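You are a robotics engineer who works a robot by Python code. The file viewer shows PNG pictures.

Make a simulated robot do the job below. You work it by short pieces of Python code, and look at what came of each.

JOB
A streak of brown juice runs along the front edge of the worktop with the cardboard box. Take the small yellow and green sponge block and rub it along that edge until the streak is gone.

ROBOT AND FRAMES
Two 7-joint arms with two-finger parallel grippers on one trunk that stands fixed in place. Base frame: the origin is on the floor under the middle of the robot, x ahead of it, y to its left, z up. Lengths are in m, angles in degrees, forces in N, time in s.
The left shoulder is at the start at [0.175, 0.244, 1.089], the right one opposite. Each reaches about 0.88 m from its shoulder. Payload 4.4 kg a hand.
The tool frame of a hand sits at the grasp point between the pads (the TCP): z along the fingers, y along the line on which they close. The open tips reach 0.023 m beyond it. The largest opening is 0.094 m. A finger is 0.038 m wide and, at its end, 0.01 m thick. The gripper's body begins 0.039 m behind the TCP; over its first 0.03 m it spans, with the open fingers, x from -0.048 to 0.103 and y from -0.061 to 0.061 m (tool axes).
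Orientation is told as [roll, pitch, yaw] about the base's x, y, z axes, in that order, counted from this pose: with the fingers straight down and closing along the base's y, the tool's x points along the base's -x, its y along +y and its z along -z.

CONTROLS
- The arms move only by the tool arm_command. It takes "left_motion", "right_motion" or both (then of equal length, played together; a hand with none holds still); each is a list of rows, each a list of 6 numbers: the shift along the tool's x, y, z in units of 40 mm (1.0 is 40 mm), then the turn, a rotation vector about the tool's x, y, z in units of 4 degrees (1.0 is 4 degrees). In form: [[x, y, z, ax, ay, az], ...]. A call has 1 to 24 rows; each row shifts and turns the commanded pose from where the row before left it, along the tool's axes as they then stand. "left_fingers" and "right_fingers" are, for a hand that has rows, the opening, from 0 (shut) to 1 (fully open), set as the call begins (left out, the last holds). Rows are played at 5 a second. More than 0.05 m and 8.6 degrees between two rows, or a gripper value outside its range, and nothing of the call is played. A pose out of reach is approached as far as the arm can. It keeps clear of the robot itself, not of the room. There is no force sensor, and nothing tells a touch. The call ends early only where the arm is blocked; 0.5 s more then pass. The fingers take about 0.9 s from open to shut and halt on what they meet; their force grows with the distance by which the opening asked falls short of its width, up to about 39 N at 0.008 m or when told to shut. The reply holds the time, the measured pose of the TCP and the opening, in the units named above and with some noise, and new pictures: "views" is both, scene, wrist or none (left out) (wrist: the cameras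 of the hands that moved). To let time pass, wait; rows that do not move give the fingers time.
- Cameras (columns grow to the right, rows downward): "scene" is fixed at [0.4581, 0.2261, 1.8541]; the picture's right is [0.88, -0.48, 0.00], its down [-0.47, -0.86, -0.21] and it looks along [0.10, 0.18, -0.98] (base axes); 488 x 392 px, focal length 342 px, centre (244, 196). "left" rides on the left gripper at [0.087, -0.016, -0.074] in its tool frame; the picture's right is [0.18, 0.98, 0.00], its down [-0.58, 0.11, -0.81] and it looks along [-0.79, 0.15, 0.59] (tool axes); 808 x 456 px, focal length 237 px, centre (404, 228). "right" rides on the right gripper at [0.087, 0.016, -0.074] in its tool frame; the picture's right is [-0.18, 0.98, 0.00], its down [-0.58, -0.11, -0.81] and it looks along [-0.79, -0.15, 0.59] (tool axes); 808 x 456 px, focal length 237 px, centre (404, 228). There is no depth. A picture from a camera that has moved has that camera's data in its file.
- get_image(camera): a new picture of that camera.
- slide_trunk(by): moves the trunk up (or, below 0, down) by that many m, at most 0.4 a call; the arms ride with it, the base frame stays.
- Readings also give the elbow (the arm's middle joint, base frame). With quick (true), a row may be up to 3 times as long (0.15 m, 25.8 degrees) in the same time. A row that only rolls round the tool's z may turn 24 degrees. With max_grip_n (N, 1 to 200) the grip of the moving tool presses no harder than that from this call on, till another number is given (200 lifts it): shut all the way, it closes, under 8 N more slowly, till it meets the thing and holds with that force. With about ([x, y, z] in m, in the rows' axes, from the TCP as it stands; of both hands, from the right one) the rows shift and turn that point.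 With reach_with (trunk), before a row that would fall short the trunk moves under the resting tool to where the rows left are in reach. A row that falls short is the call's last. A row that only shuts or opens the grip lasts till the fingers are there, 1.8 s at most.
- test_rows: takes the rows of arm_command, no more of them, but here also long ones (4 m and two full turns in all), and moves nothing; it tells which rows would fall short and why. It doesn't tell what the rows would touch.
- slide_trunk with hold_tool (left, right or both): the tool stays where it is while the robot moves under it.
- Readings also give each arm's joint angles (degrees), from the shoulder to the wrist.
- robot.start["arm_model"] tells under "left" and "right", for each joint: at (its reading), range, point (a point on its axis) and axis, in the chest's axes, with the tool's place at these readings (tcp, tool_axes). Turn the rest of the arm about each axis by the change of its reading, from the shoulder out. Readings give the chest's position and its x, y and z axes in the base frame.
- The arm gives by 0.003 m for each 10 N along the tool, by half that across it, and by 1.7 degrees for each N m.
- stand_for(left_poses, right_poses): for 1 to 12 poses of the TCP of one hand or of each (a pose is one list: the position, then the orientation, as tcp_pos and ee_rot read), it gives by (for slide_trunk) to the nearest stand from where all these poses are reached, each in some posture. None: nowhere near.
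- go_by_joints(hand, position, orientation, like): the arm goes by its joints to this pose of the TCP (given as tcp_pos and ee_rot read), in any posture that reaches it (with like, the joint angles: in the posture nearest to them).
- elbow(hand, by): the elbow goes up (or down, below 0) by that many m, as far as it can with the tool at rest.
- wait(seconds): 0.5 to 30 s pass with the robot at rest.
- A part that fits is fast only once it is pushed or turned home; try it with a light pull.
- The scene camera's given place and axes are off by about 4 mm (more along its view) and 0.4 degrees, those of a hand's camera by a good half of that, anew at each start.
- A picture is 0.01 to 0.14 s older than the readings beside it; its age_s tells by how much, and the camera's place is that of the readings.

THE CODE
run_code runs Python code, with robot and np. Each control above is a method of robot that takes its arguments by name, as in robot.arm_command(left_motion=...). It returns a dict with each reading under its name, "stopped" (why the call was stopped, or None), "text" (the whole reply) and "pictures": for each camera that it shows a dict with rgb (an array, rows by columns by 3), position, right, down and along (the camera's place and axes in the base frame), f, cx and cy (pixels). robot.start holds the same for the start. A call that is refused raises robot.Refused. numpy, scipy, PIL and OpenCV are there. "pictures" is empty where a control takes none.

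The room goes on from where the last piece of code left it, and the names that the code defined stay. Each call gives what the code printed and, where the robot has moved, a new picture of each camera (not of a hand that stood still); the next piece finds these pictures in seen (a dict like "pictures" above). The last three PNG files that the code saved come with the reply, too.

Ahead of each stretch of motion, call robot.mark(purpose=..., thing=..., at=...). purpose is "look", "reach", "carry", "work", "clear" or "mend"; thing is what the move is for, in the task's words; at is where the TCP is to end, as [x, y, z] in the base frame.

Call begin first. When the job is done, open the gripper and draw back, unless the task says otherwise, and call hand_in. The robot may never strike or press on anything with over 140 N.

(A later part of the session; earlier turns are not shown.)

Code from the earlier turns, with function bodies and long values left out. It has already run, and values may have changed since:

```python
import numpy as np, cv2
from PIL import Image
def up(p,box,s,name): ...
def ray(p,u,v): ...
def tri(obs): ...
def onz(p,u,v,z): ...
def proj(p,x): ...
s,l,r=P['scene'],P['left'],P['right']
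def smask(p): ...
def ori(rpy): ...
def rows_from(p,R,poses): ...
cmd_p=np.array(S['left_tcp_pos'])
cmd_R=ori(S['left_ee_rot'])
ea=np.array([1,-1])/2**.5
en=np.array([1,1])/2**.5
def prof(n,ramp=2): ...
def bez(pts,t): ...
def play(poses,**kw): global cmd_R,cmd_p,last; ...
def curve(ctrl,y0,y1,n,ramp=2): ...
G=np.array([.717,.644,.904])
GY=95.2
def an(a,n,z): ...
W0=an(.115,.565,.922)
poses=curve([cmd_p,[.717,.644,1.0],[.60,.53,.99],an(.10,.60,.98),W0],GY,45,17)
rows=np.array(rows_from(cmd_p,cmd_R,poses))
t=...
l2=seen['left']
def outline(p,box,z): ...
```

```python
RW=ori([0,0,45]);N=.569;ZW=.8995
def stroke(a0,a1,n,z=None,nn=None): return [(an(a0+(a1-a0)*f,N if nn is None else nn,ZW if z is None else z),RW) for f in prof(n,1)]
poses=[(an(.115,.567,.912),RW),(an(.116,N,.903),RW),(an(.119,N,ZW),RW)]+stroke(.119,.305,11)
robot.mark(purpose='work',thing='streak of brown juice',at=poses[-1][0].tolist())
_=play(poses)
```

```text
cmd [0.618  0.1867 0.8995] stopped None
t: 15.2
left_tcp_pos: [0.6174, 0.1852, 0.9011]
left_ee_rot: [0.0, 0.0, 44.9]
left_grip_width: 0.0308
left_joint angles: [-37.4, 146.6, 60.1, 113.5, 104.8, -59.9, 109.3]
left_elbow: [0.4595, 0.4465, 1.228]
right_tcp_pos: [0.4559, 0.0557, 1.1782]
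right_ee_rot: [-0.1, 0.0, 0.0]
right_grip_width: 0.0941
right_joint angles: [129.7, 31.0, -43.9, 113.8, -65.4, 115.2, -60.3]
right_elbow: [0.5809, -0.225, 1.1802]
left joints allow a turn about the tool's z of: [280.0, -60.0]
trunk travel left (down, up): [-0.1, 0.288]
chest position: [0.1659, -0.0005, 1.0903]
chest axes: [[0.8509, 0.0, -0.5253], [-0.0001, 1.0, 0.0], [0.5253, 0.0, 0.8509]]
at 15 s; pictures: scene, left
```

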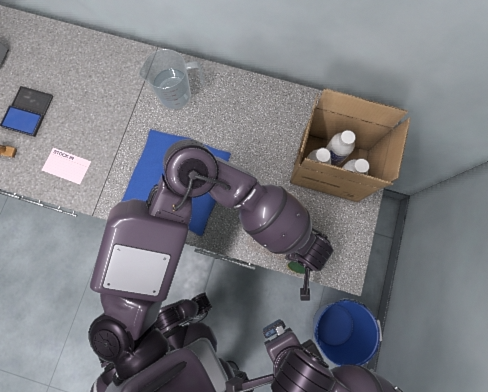

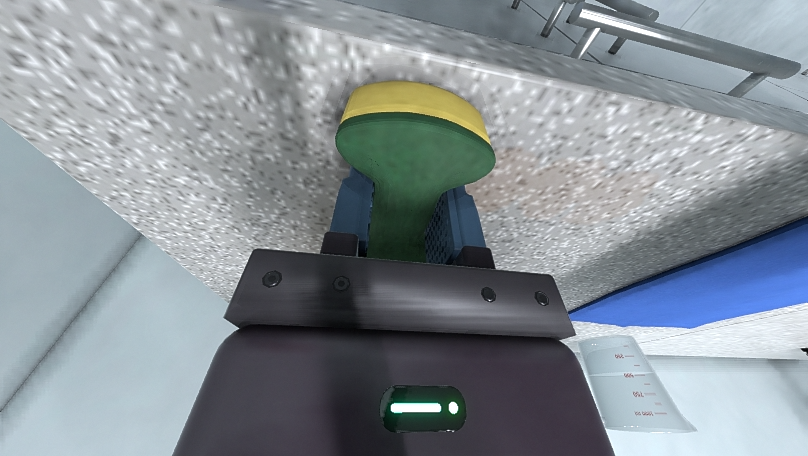

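```python
l3=seen['left']
def topview(p,z=.871,a=(.0,.45),n=(.49,.68),res=.0004):
    A,Nn=np.meshgrid(np.arange(a[0],a[1],res),np.arange(n[1],n[0],-res))
    X=np.stack([A*ea[0]+Nn*en[0],A*ea[1]+Nn*en[1],np.full_like(A,z)],-1)-p['position']
    d=X@p['along'];u=p['cx']+p['f']*(X@p['right'])/d-.5;v=p['cy']+p['f']*(X@p['down'])/d-.5
    return cv2.remap(p['rgb'],u.astype(np.float32),v.astype(np.float32),cv2.INTER_LINEAR)
def tint(im,sg=6):
    f=cv2.GaussianBlur(im.astype(np.float32),(0,0),sg);return (f[...,0]-f[...,2])/(f.mean(-1)+1)
def show(ps,name):
    out=[]
    for p in ps:
        t=topview(p);k=tint(t);g=np.clip(128+k*1200,0,255).astype(np.uint8)
        out.append(np.hstack([t,np.dstack([g]*3)]))
    im=np.vstack(out);Image.fromarray(im).resize((im.shape[1]*2//3,im.shape[0]*2//3)).save(name)
poses=stroke(.305,.112,11,z=.899)
robot.mark(purpose='work',thing='streak of brown juice',at=poses[-1][0].tolist())
_=play(poses,views='wrist')
l4=last['pictures']['left']
show([l2,l3,l4],'a.png')
```

```text
cmd [0.4815 0.3231 0.899 ] stopped None
t: 17.8
left_tcp_pos: [0.4808, 0.3205, 0.9002]
left_ee_rot: [-0.4, 0.0, 44.9]
left_grip_width: 0.0309
left_joint angles: [-31.0, 112.7, 51.5, 138.3, 91.2, -67.8, 105.4]
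left_elbow: [0.2941, 0.586, 1.1877]
right_tcp_pos: [0.4562, 0.0554, 1.1783]
right_ee_rot: [-0.1, 0.0, 0.0]
right_grip_width: 0.0941
right_joint angles: [129.9, 31.0, -43.9, 113.7, -65.4, 115.3, -60.2]
right_elbow: [0.5822, -0.2232, 1.1823]
left joints allow a turn about the tool's z of: [270.0, -60.0]
trunk travel left (down, up): [-0.1, 0.288]
chest position: [0.1678, -0.0003, 1.0907]
chest axes: [[0.8498, 0.0001, -0.527], [0.0, 1.0, 0.0002], [0.527, -0.0002, 0.8498]]
at 18 s; pictures: scene, left, a.png
```

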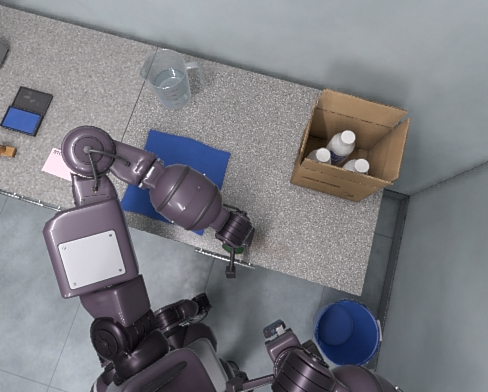

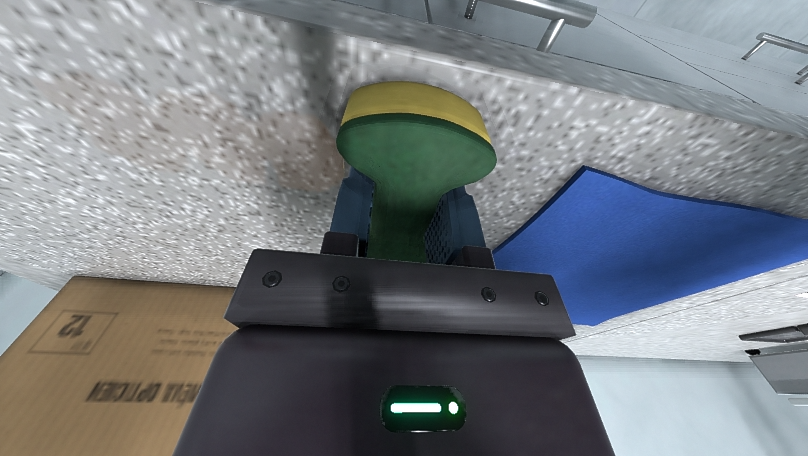

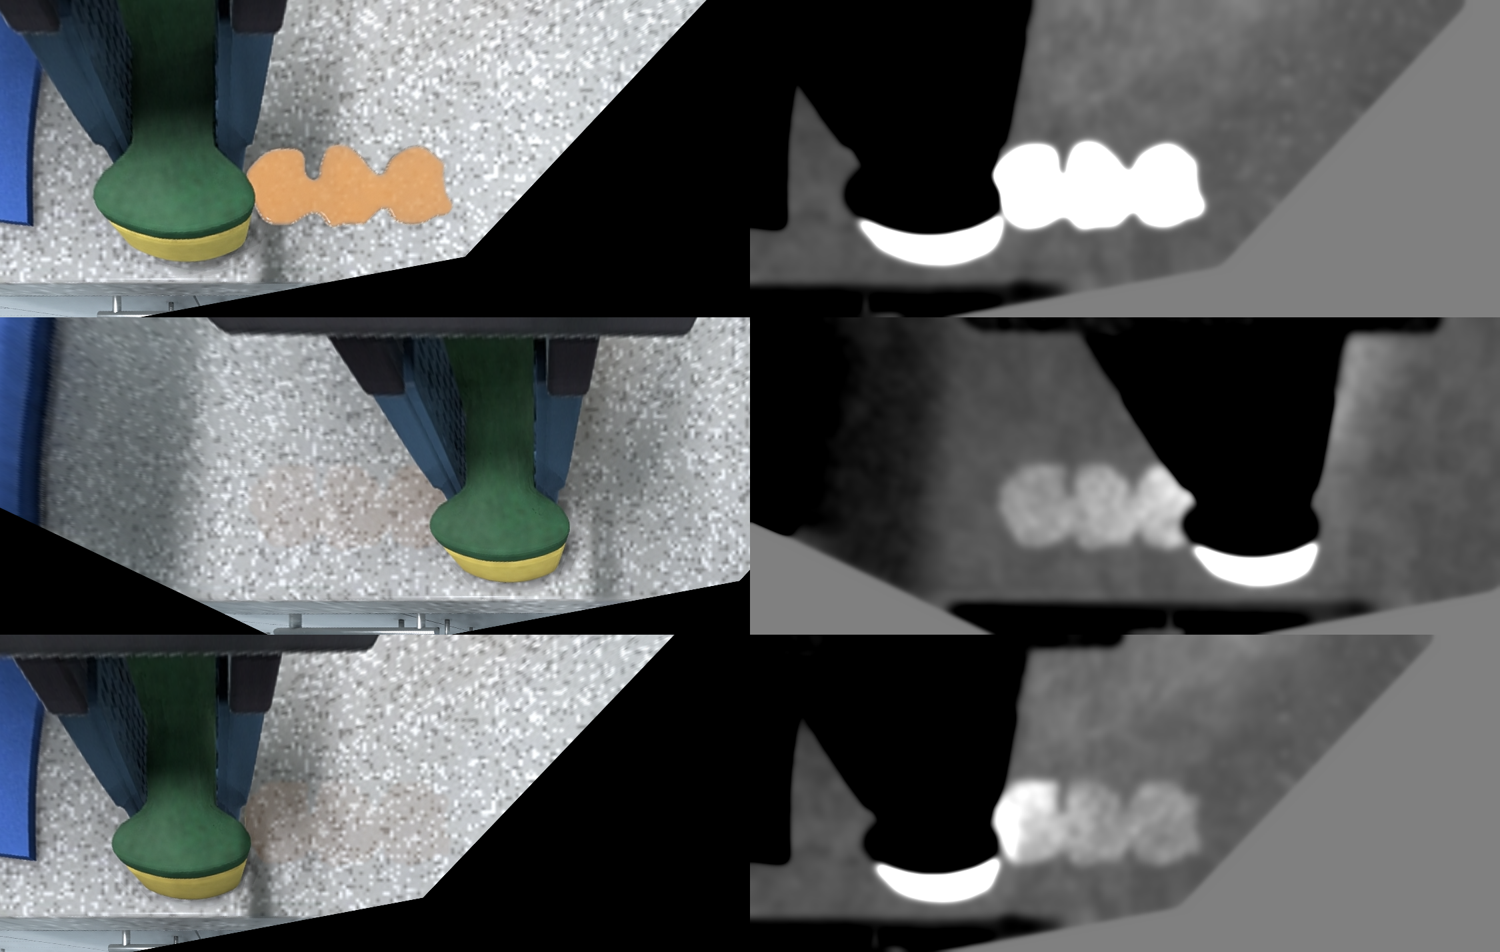

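```python
def level(p,off=(0,0)):
    t=topview(p).astype(float)
    def box(a0,a1,n0,n1):
        b=t[int((.68-n1-off[1])/.0004):int((.68-n0-off[1])/.0004),int((a0+off[0])/.0004):int((a1+off[0])/.0004)].reshape(-1,3).mean(0);return b[0]-b[2]
    return [round(box(a-.009,a+.009,.558,.582)-.5*(box(a-.009,a+.009,.602,.615)+box(a-.009,a+.009,.527,.539)),1) for a in(.17,.209,.249)]
r4=robot.get_image(camera='right')['pictures']['right']
print(level(l3),level(l4),level(r4))
poses=stroke(.112,.305,10,z=.897)+stroke(.305,.112,10,z=.897)
robot.mark(purpose='work',thing='streak of brown juice',at=poses[-1][0].tolist())
_=play(poses,views='wrist')
l5=last['pictures']['left'];r5=robot.get_image(camera='right')['pictures']['right']
print(level(l5),level(r5))
show([l5,r4,r5],'a.png')
```

```text
[np.float64(10.4), np.float64(12.6), np.float64(35.7)] [np.float64(13.1), np.float64(8.8), np.float64(8.1)] [np.float64(10.1), np.float64(7.5), np.float64(6.6)]
cmd [0.4815 0.3231 0.897 ] stopped None
t: 22.2
left_tcp_pos: [0.481, 0.32, 0.9002]
left_ee_rot: [-0.4, 0.0, 44.9]
left_grip_width: 0.0309
left_joint angles: [-31.4, 112.8, 51.2, 138.4, 90.8, -67.5, 105.5]
left_elbow: [0.2958, 0.5865, 1.1926]
right_tcp_pos: [0.4562, 0.0555, 1.1783]
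right_ee_rot: [-0.1, 0.1, 0.0]
right_grip_width: 0.0941
right_joint angles: [129.6, 31.0, -43.9, 113.8, -65.5, 115.2, -60.3]
right_elbow: [0.5822, -0.227, 1.1822]
left joints allow a turn about the tool's z of: [270.0, -60.0]
trunk travel left (down, up): [-0.1, 0.288]
chest position: [0.1659, -0.0002, 1.0914]
chest axes: [[0.8512, 0.0, -0.5248], [0.0, 1.0, 0.0002], [0.5248, -0.0002, 0.8512]]
[np.float64(7.1), np.float64(4.0), np.float64(4.1)] [np.float64(6.7), np.float64(4.4), np.float64(4.6)]
at 22 s; pictures: scene, a.png
```

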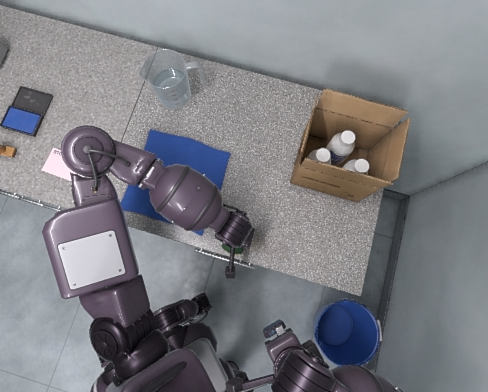

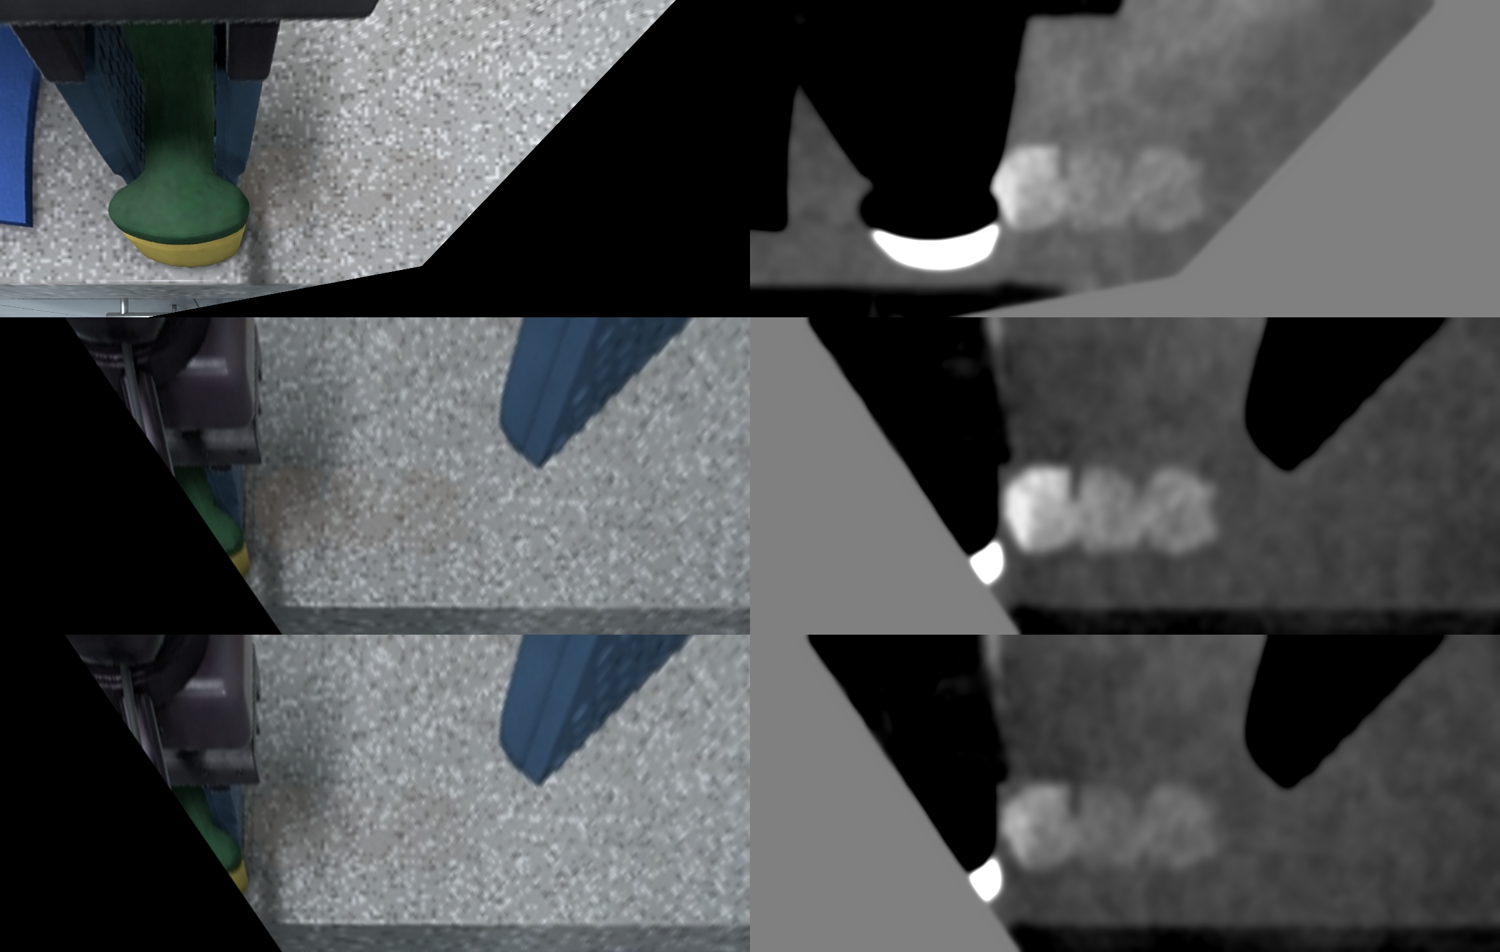

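```python
def rub(a0=.112,a1=.305,z=.897):
    poses=stroke(a0,a1,10,z=z)+stroke(a1,a0,10,z=z)
    robot.mark(purpose='work',thing='streak of brown juice',at=poses[-1][0].tolist())
    global cmd_p,cmd_R,last
    last=robot.arm_command(left_motion=rows_from(cmd_p,cmd_R,poses),views='wrist');cmd_p,cmd_R=poses[-1]
    a=last['pictures']['left'];b=robot.get_image(camera='right')['pictures']['right']
    print(last['stopped'],last['left_tcp_pos'],last['left_ee_rot'],last['left_grip_width'],np.array(level(a)),np.array(level(b)))
    return a,b
l6,r6=rub()
if max(level(r6))>1.5: l7,r7=rub()
else: l7,r7=l6,r6
show([l7,r6,r7],'a.png')
```

```text
None [0.4821, 0.3197, 0.899] [-0.5, 0.0, 44.9] 0.0308 [4.2 2.9 2.3] [3.5 3.1 2.5]
None [0.4816, 0.3211, 0.8984] [-0.3, 0.1, 44.9] 0.0308 [2.7 1.3 1. ] [2.5 1.9 1.2]
at 31 s; pictures: scene, a.png
```

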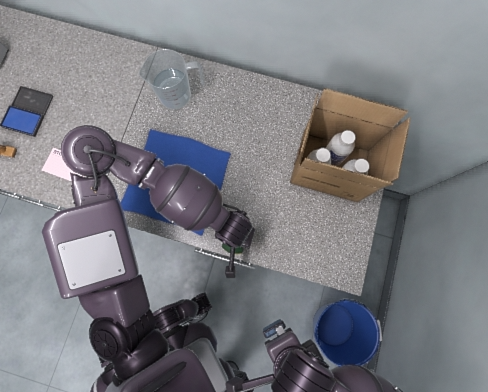

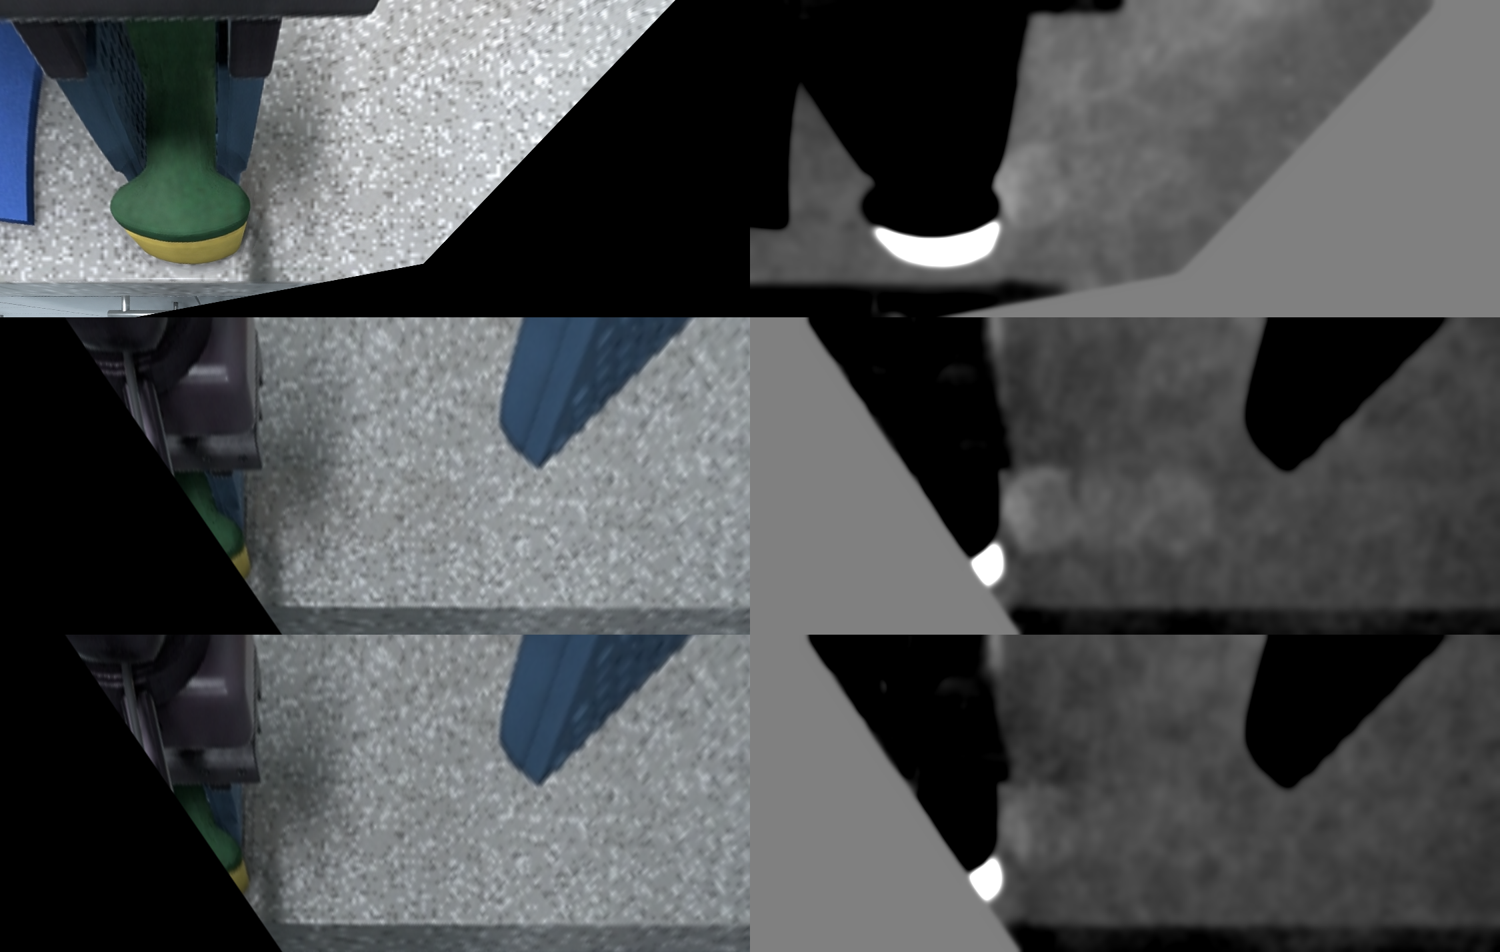

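```python
poses=stroke(.112,.30,10,z=.8965)+stroke(.30,.095,11,z=.8965)
robot.mark(purpose='work',thing='streak of brown juice',at=poses[-1][0].tolist())
_=play(poses,views='wrist')
def avg(cam,n=6):
    ps=[robot.get_image(camera=cam)['pictures'][cam] for _ in range(n)]
    p=dict(ps[-1]);p['rgb']=np.mean([q['rgb'] for q in ps],0).astype(np.float32);return p
def show2(ps,name,gain=3000):
    out=[]
    for p in ps:
        t=topview(p);k=tint(t,7);k=k-np.median(k[200:380,400:750]);g=np.clip(128+k*gain,0,255).astype(np.uint8)
        out.append(np.hstack([t.astype(np.uint8),np.dstack([g]*3)]))
    im=np.vstack(out);Image.fromarray(im).resize((im.shape[1]*2//3,im.shape[0]*2//3)).save(name)
l8,r8=avg('left',4),avg('right',4)
print(np.array(level(l8)),np.array(level(r8)))
show2([l8,r8],'a.png')
```

```text
cmd [0.4695 0.3352 0.8965] stopped None
t: 35.7
left_tcp_pos: [0.47, 0.3331, 0.8988]
left_ee_rot: [-0.5, 0.0, 44.9]
left_grip_width: 0.0308
left_joint angles: [-28.2, 108.9, 48.3, 139.8, 90.0, -69.4, 103.7]
left_elbow: [0.2734, 0.5942, 1.1805]
right_tcp_pos: [0.4565, 0.056, 1.1779]
right_ee_rot: [-0.1, 0.1, 0.0]
right_grip_width: 0.0941
right_joint angles: [129.6, 31.0, -43.9, 113.8, -65.5, 115.3, -60.3]
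right_elbow: [0.5799, -0.2224, 1.1813]
left joints allow a turn about the tool's z of: [270.0, -60.0]
trunk travel left (down, up): [-0.1, 0.288]
chest position: [0.1664, -0.0005, 1.0911]
chest axes: [[0.8506, 0.0003, -0.5258], [0.0, 1.0, 0.0005], [0.5258, -0.0004, 0.8506]]
[ 0.8  0.3 -1.7] [1.7 0.8 0.9]
at 36 s; pictures: scene, left, a.png
```

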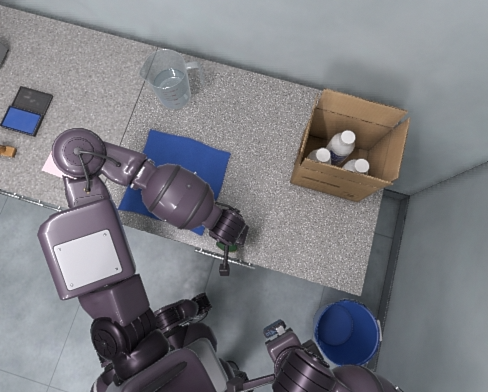

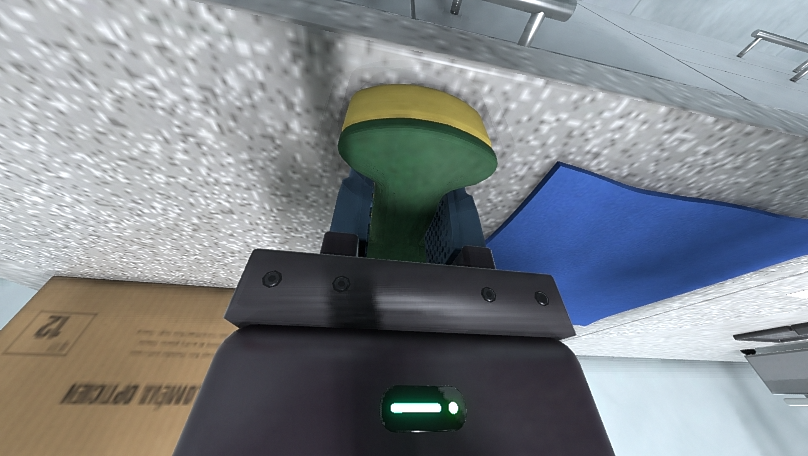

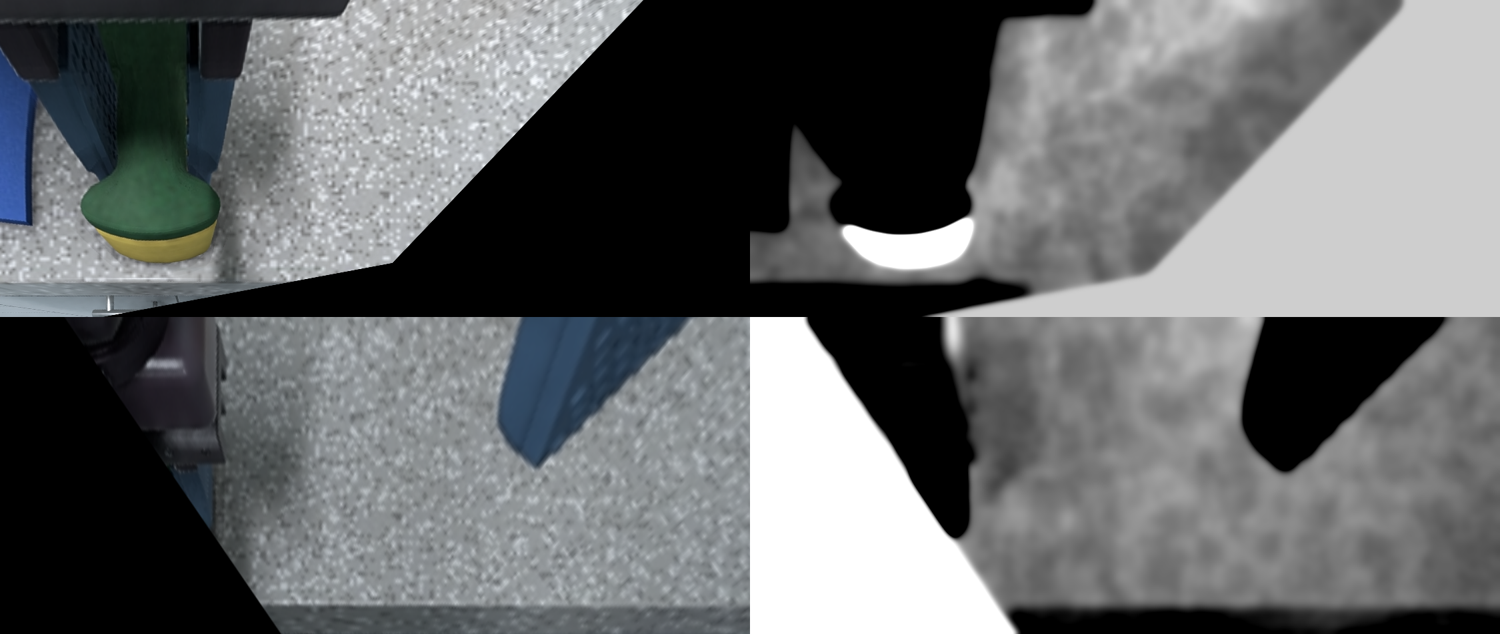

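```python
M0=smask(r).copy();M0[:20]=0;M0[120:]=0;M0[:,:495]=0;M0[:,600:]=0
M0=M0.astype(np.uint8);Min=cv2.erode(M0,np.ones((3,3)))>0
ring=(cv2.dilate(M0,np.ones((19,19)))>0)&~(cv2.dilate(M0,np.ones((5,5)))>0)
vv,uu=np.mgrid[:456,:808]
AA=np.zeros((456,808));NN=AA.copy()
for v,u in zip(*np.nonzero(Min|ring)):
    x=onz(r,u+.5,v+.5,.87)[:2];AA[v,u]=x@ea;NN[v,u]=x@en
def mf(p):
    im=p['rgb'].astype(float);out=[]
    for a0,a1 in((.155,.193),(.193,.232),(.232,.30)):
        sel=(Min|ring)&(AA>a0)&(AA<a1)&(NN>.52)
        y=(im[...,0]-.5*im[...,1]-.5*im[...,2])[sel];X=np.c_[Min[sel],np.ones(sel.sum()),AA[sel],NN[sel],im.mean(-1)[sel]]
        out.append(np.linalg.lstsq(X,y,rcond=None)[0][0])
    return np.round(out,2)
r9=avg('right',16)
for nm,p in(('start',r),('2',r4),('4',r5),('6',r6),('8',r7),('10',r8),('10b',r9)): print(nm,mf(p))
l9=avg('left',12)
show2([l9,r9],'a.png',4000)
```

```text
start [65.05 65.23 64.14]
2 [7.01 5.06 4.81]
4 [4.29 2.84 3.05]
6 [2.24 1.84 1.67]
8 [1.41 0.88 0.76]
10 [0.7  0.33 0.42]
10b [0.73 0.27 0.36]
at 36 s; pictures: a.png
```

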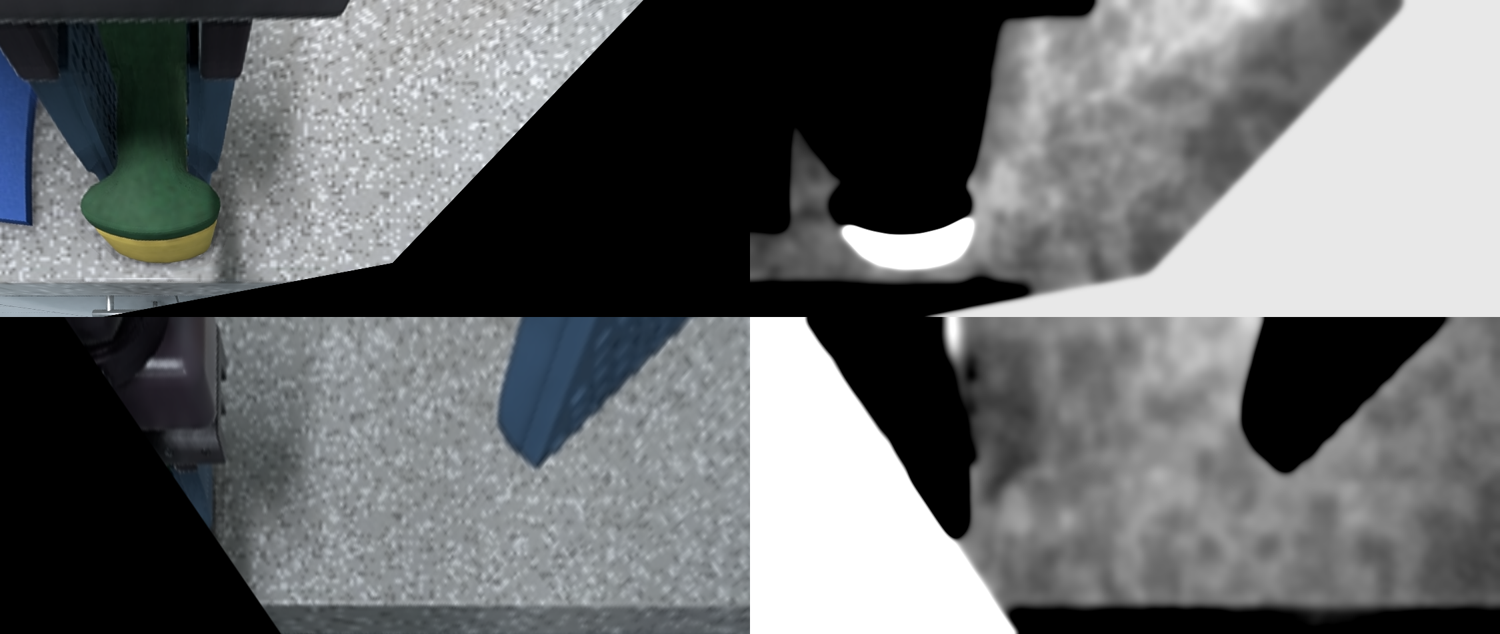

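```python
PL=np.array([.717,.644,.902])
poses=curve([cmd_p,cmd_p+[0,0,.10],[.60,.53,.99],[.717,.644,1.01],PL],45,GY,18,3)
rows=np.array(rows_from(cmd_p,cmd_R,poses));print(np.linalg.norm(rows[:,:3],axis=1).max()*.04,np.linalg.norm(rows[:,3:],axis=1).max()*4)
print(max(max((q+Q@np.array([x,y,-.05]))[:2]@ea for x in(-.048,.103) for y in(-.061,.061)) for q,Q in poses))
print(np.round([q for q,Q in poses],3))
t=robot.test_rows(left_motion=rows.tolist());print(t['text'])
if 'every row' in t['text']:
    robot.mark(purpose='carry',thing='yellow and green sponge block',at=PL.tolist())
    _=play(poses)
```

```text
0.031587664951518775 3.346666666666686
0.16979868962533315
[[0.47  0.336 0.904]
 [0.473 0.34  0.919]
 [0.481 0.352 0.938]
 [0.496 0.373 0.955]
 [0.513 0.397 0.966]
 [0.532 0.422 0.974]
 [0.55  0.447 0.979]
 [0.57  0.472 0.983]
 [0.589 0.496 0.985]
 [0.609 0.521 0.986]
 [0.629 0.545 0.984]
 [0.649 0.569 0.981]
 [0.669 0.593 0.975]
 [0.689 0.615 0.965]
 [0.706 0.633 0.946]
 [0.715 0.642 0.925]
 [0.717 0.644 0.91 ]
 [0.717 0.644 0.902]]
every row is in reach
cmd [0.717 0.644 0.902] stopped None
t: 39.6
left_tcp_pos: [0.7168, 0.6433, 0.9018]
left_ee_rot: [0.2, 0.1, 94.9]
left_grip_width: 0.0308
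left_joint angles: [-53.0, 133.0, 49.4, 51.5, 131.2, -68.9, 78.4]
left_elbow: [0.4081, 0.5257, 1.1713]
right_tcp_pos: [0.4551, 0.0564, 1.1794]
right_ee_rot: [-0.1, 0.0, 0.0]
right_grip_width: 0.0941
right_joint angles: [129.9, 31.0, -43.8, 113.7, -65.3, 115.4, -60.1]
right_elbow: [0.5818, -0.2224, 1.181]
left joints allow a turn about the tool's z of: [250.0, -100.0]
trunk travel left (down, up): [-0.1, 0.288]
chest position: [0.1671, -0.0002, 1.0879]
chest axes: [[0.8493, 0.0001, -0.5279], [0.0, 1.0, 0.0002], [0.5279, -0.0002, 0.8493]]
at 40 s; pictures: scene, left
```

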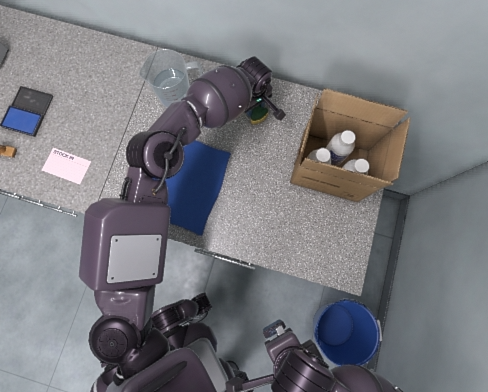

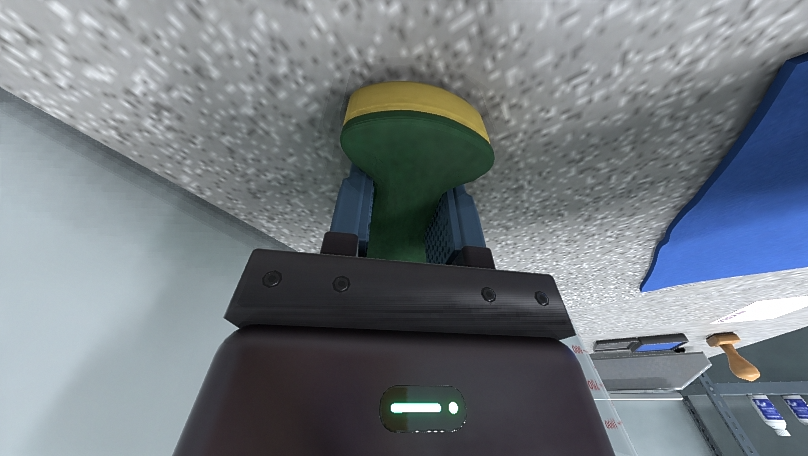

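```python
E=np.array([.62,.55,1.06])
robot.mark(purpose='clear',thing='yellow and green sponge block',at=E.tolist())
o=robot.arm_command(left_motion=[[0]*6],left_fingers=1.0);print(o['left_grip_width'],o['stopped'])
if o['left_grip_width']>.085:
    poses=curve([cmd_p,cmd_p+[0,0,.10],[.70,.625,1.04],E],GY,GY,9)
    _=play(poses)
```

```text
0.0942 None
cmd [0.62 0.55 1.06] stopped None
t: 43.3
left_tcp_pos: [0.6199, 0.5487, 1.0607]
left_ee_rot: [0.1, 0.0, 95.0]
left_grip_width: 0.0942
left_joint angles: [-14.4, 109.3, 51.8, 90.3, 105.9, -94.1, 107.2]
left_elbow: [0.2772, 0.59, 1.1894]
right_tcp_pos: [0.4564, 0.0561, 1.1786]
right_ee_rot: [-0.1, 0.1, 0.0]
right_grip_width: 0.0941
right_joint angles: [129.4, 31.0, -44.0, 113.8, -65.6, 115.2, -60.4]
right_elbow: [0.5819, -0.2243, 1.1831]
left joints allow a turn about the tool's z of: [280.0, -60.0]
trunk travel left (down, up): [-0.1, 0.288]
chest position: [0.1672, 0.0016, 1.0919]
chest axes: [[0.8517, 0.0, -0.524], [0.0, 1.0, -0.0001], [0.524, 0.0001, 0.8517]]
at 43 s; pictures: scene, left
```

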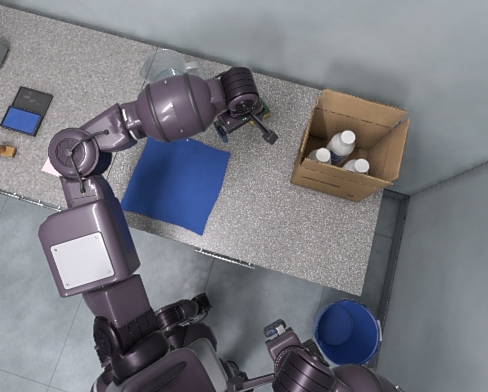

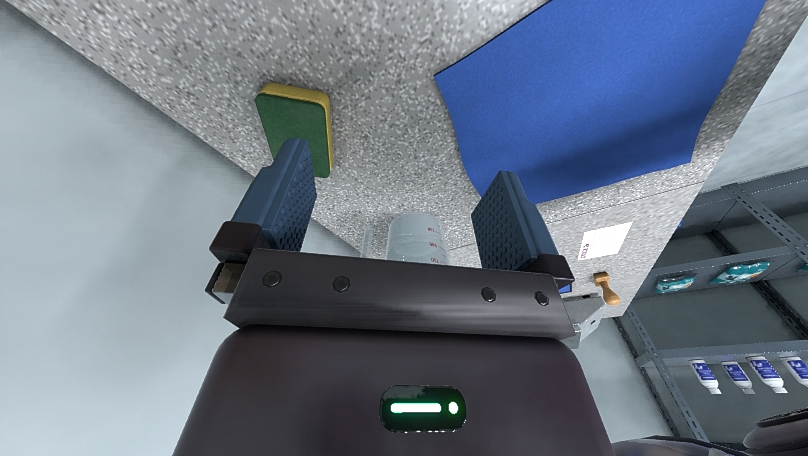

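```python
rf=avg('right',3);print(mf(rf))
Image.fromarray(rf['rgb'].astype(np.uint8)).save('a.png')
sf=seen['scene']
Image.fromarray(np.hstack([s['rgb'][30:330,110:430],sf['rgb'][30:330,110:430]])).resize((1600,750),Image.BICUBIC).save('b.png')
print([onz(seen['left'],u,v,.901).round(3) for u,v in((255,94),(326,105),(329,178))])
```

```text
[0.36 0.33 0.4 ]
[array([0.75 , 0.604, 0.901]), array([0.685, 0.597, 0.901]), array([0.681, 0.693, 0.901])]
at 43 s; pictures: a.png, b.png
```

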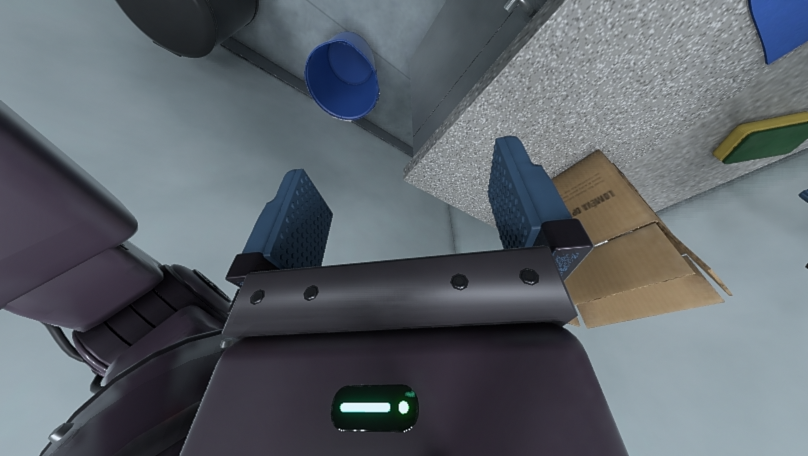

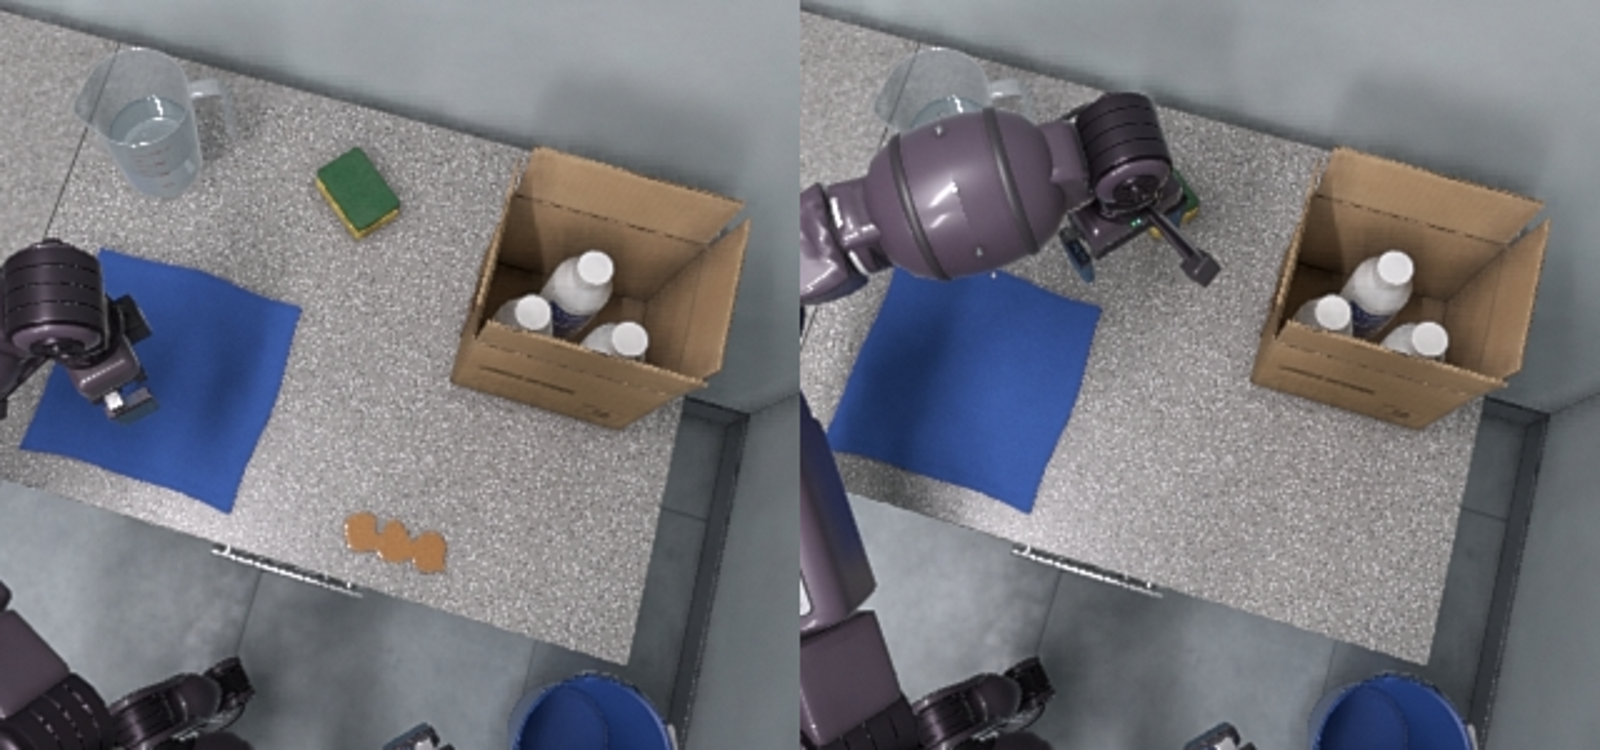

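Request:
hand_in()

```text
Handed in.
```

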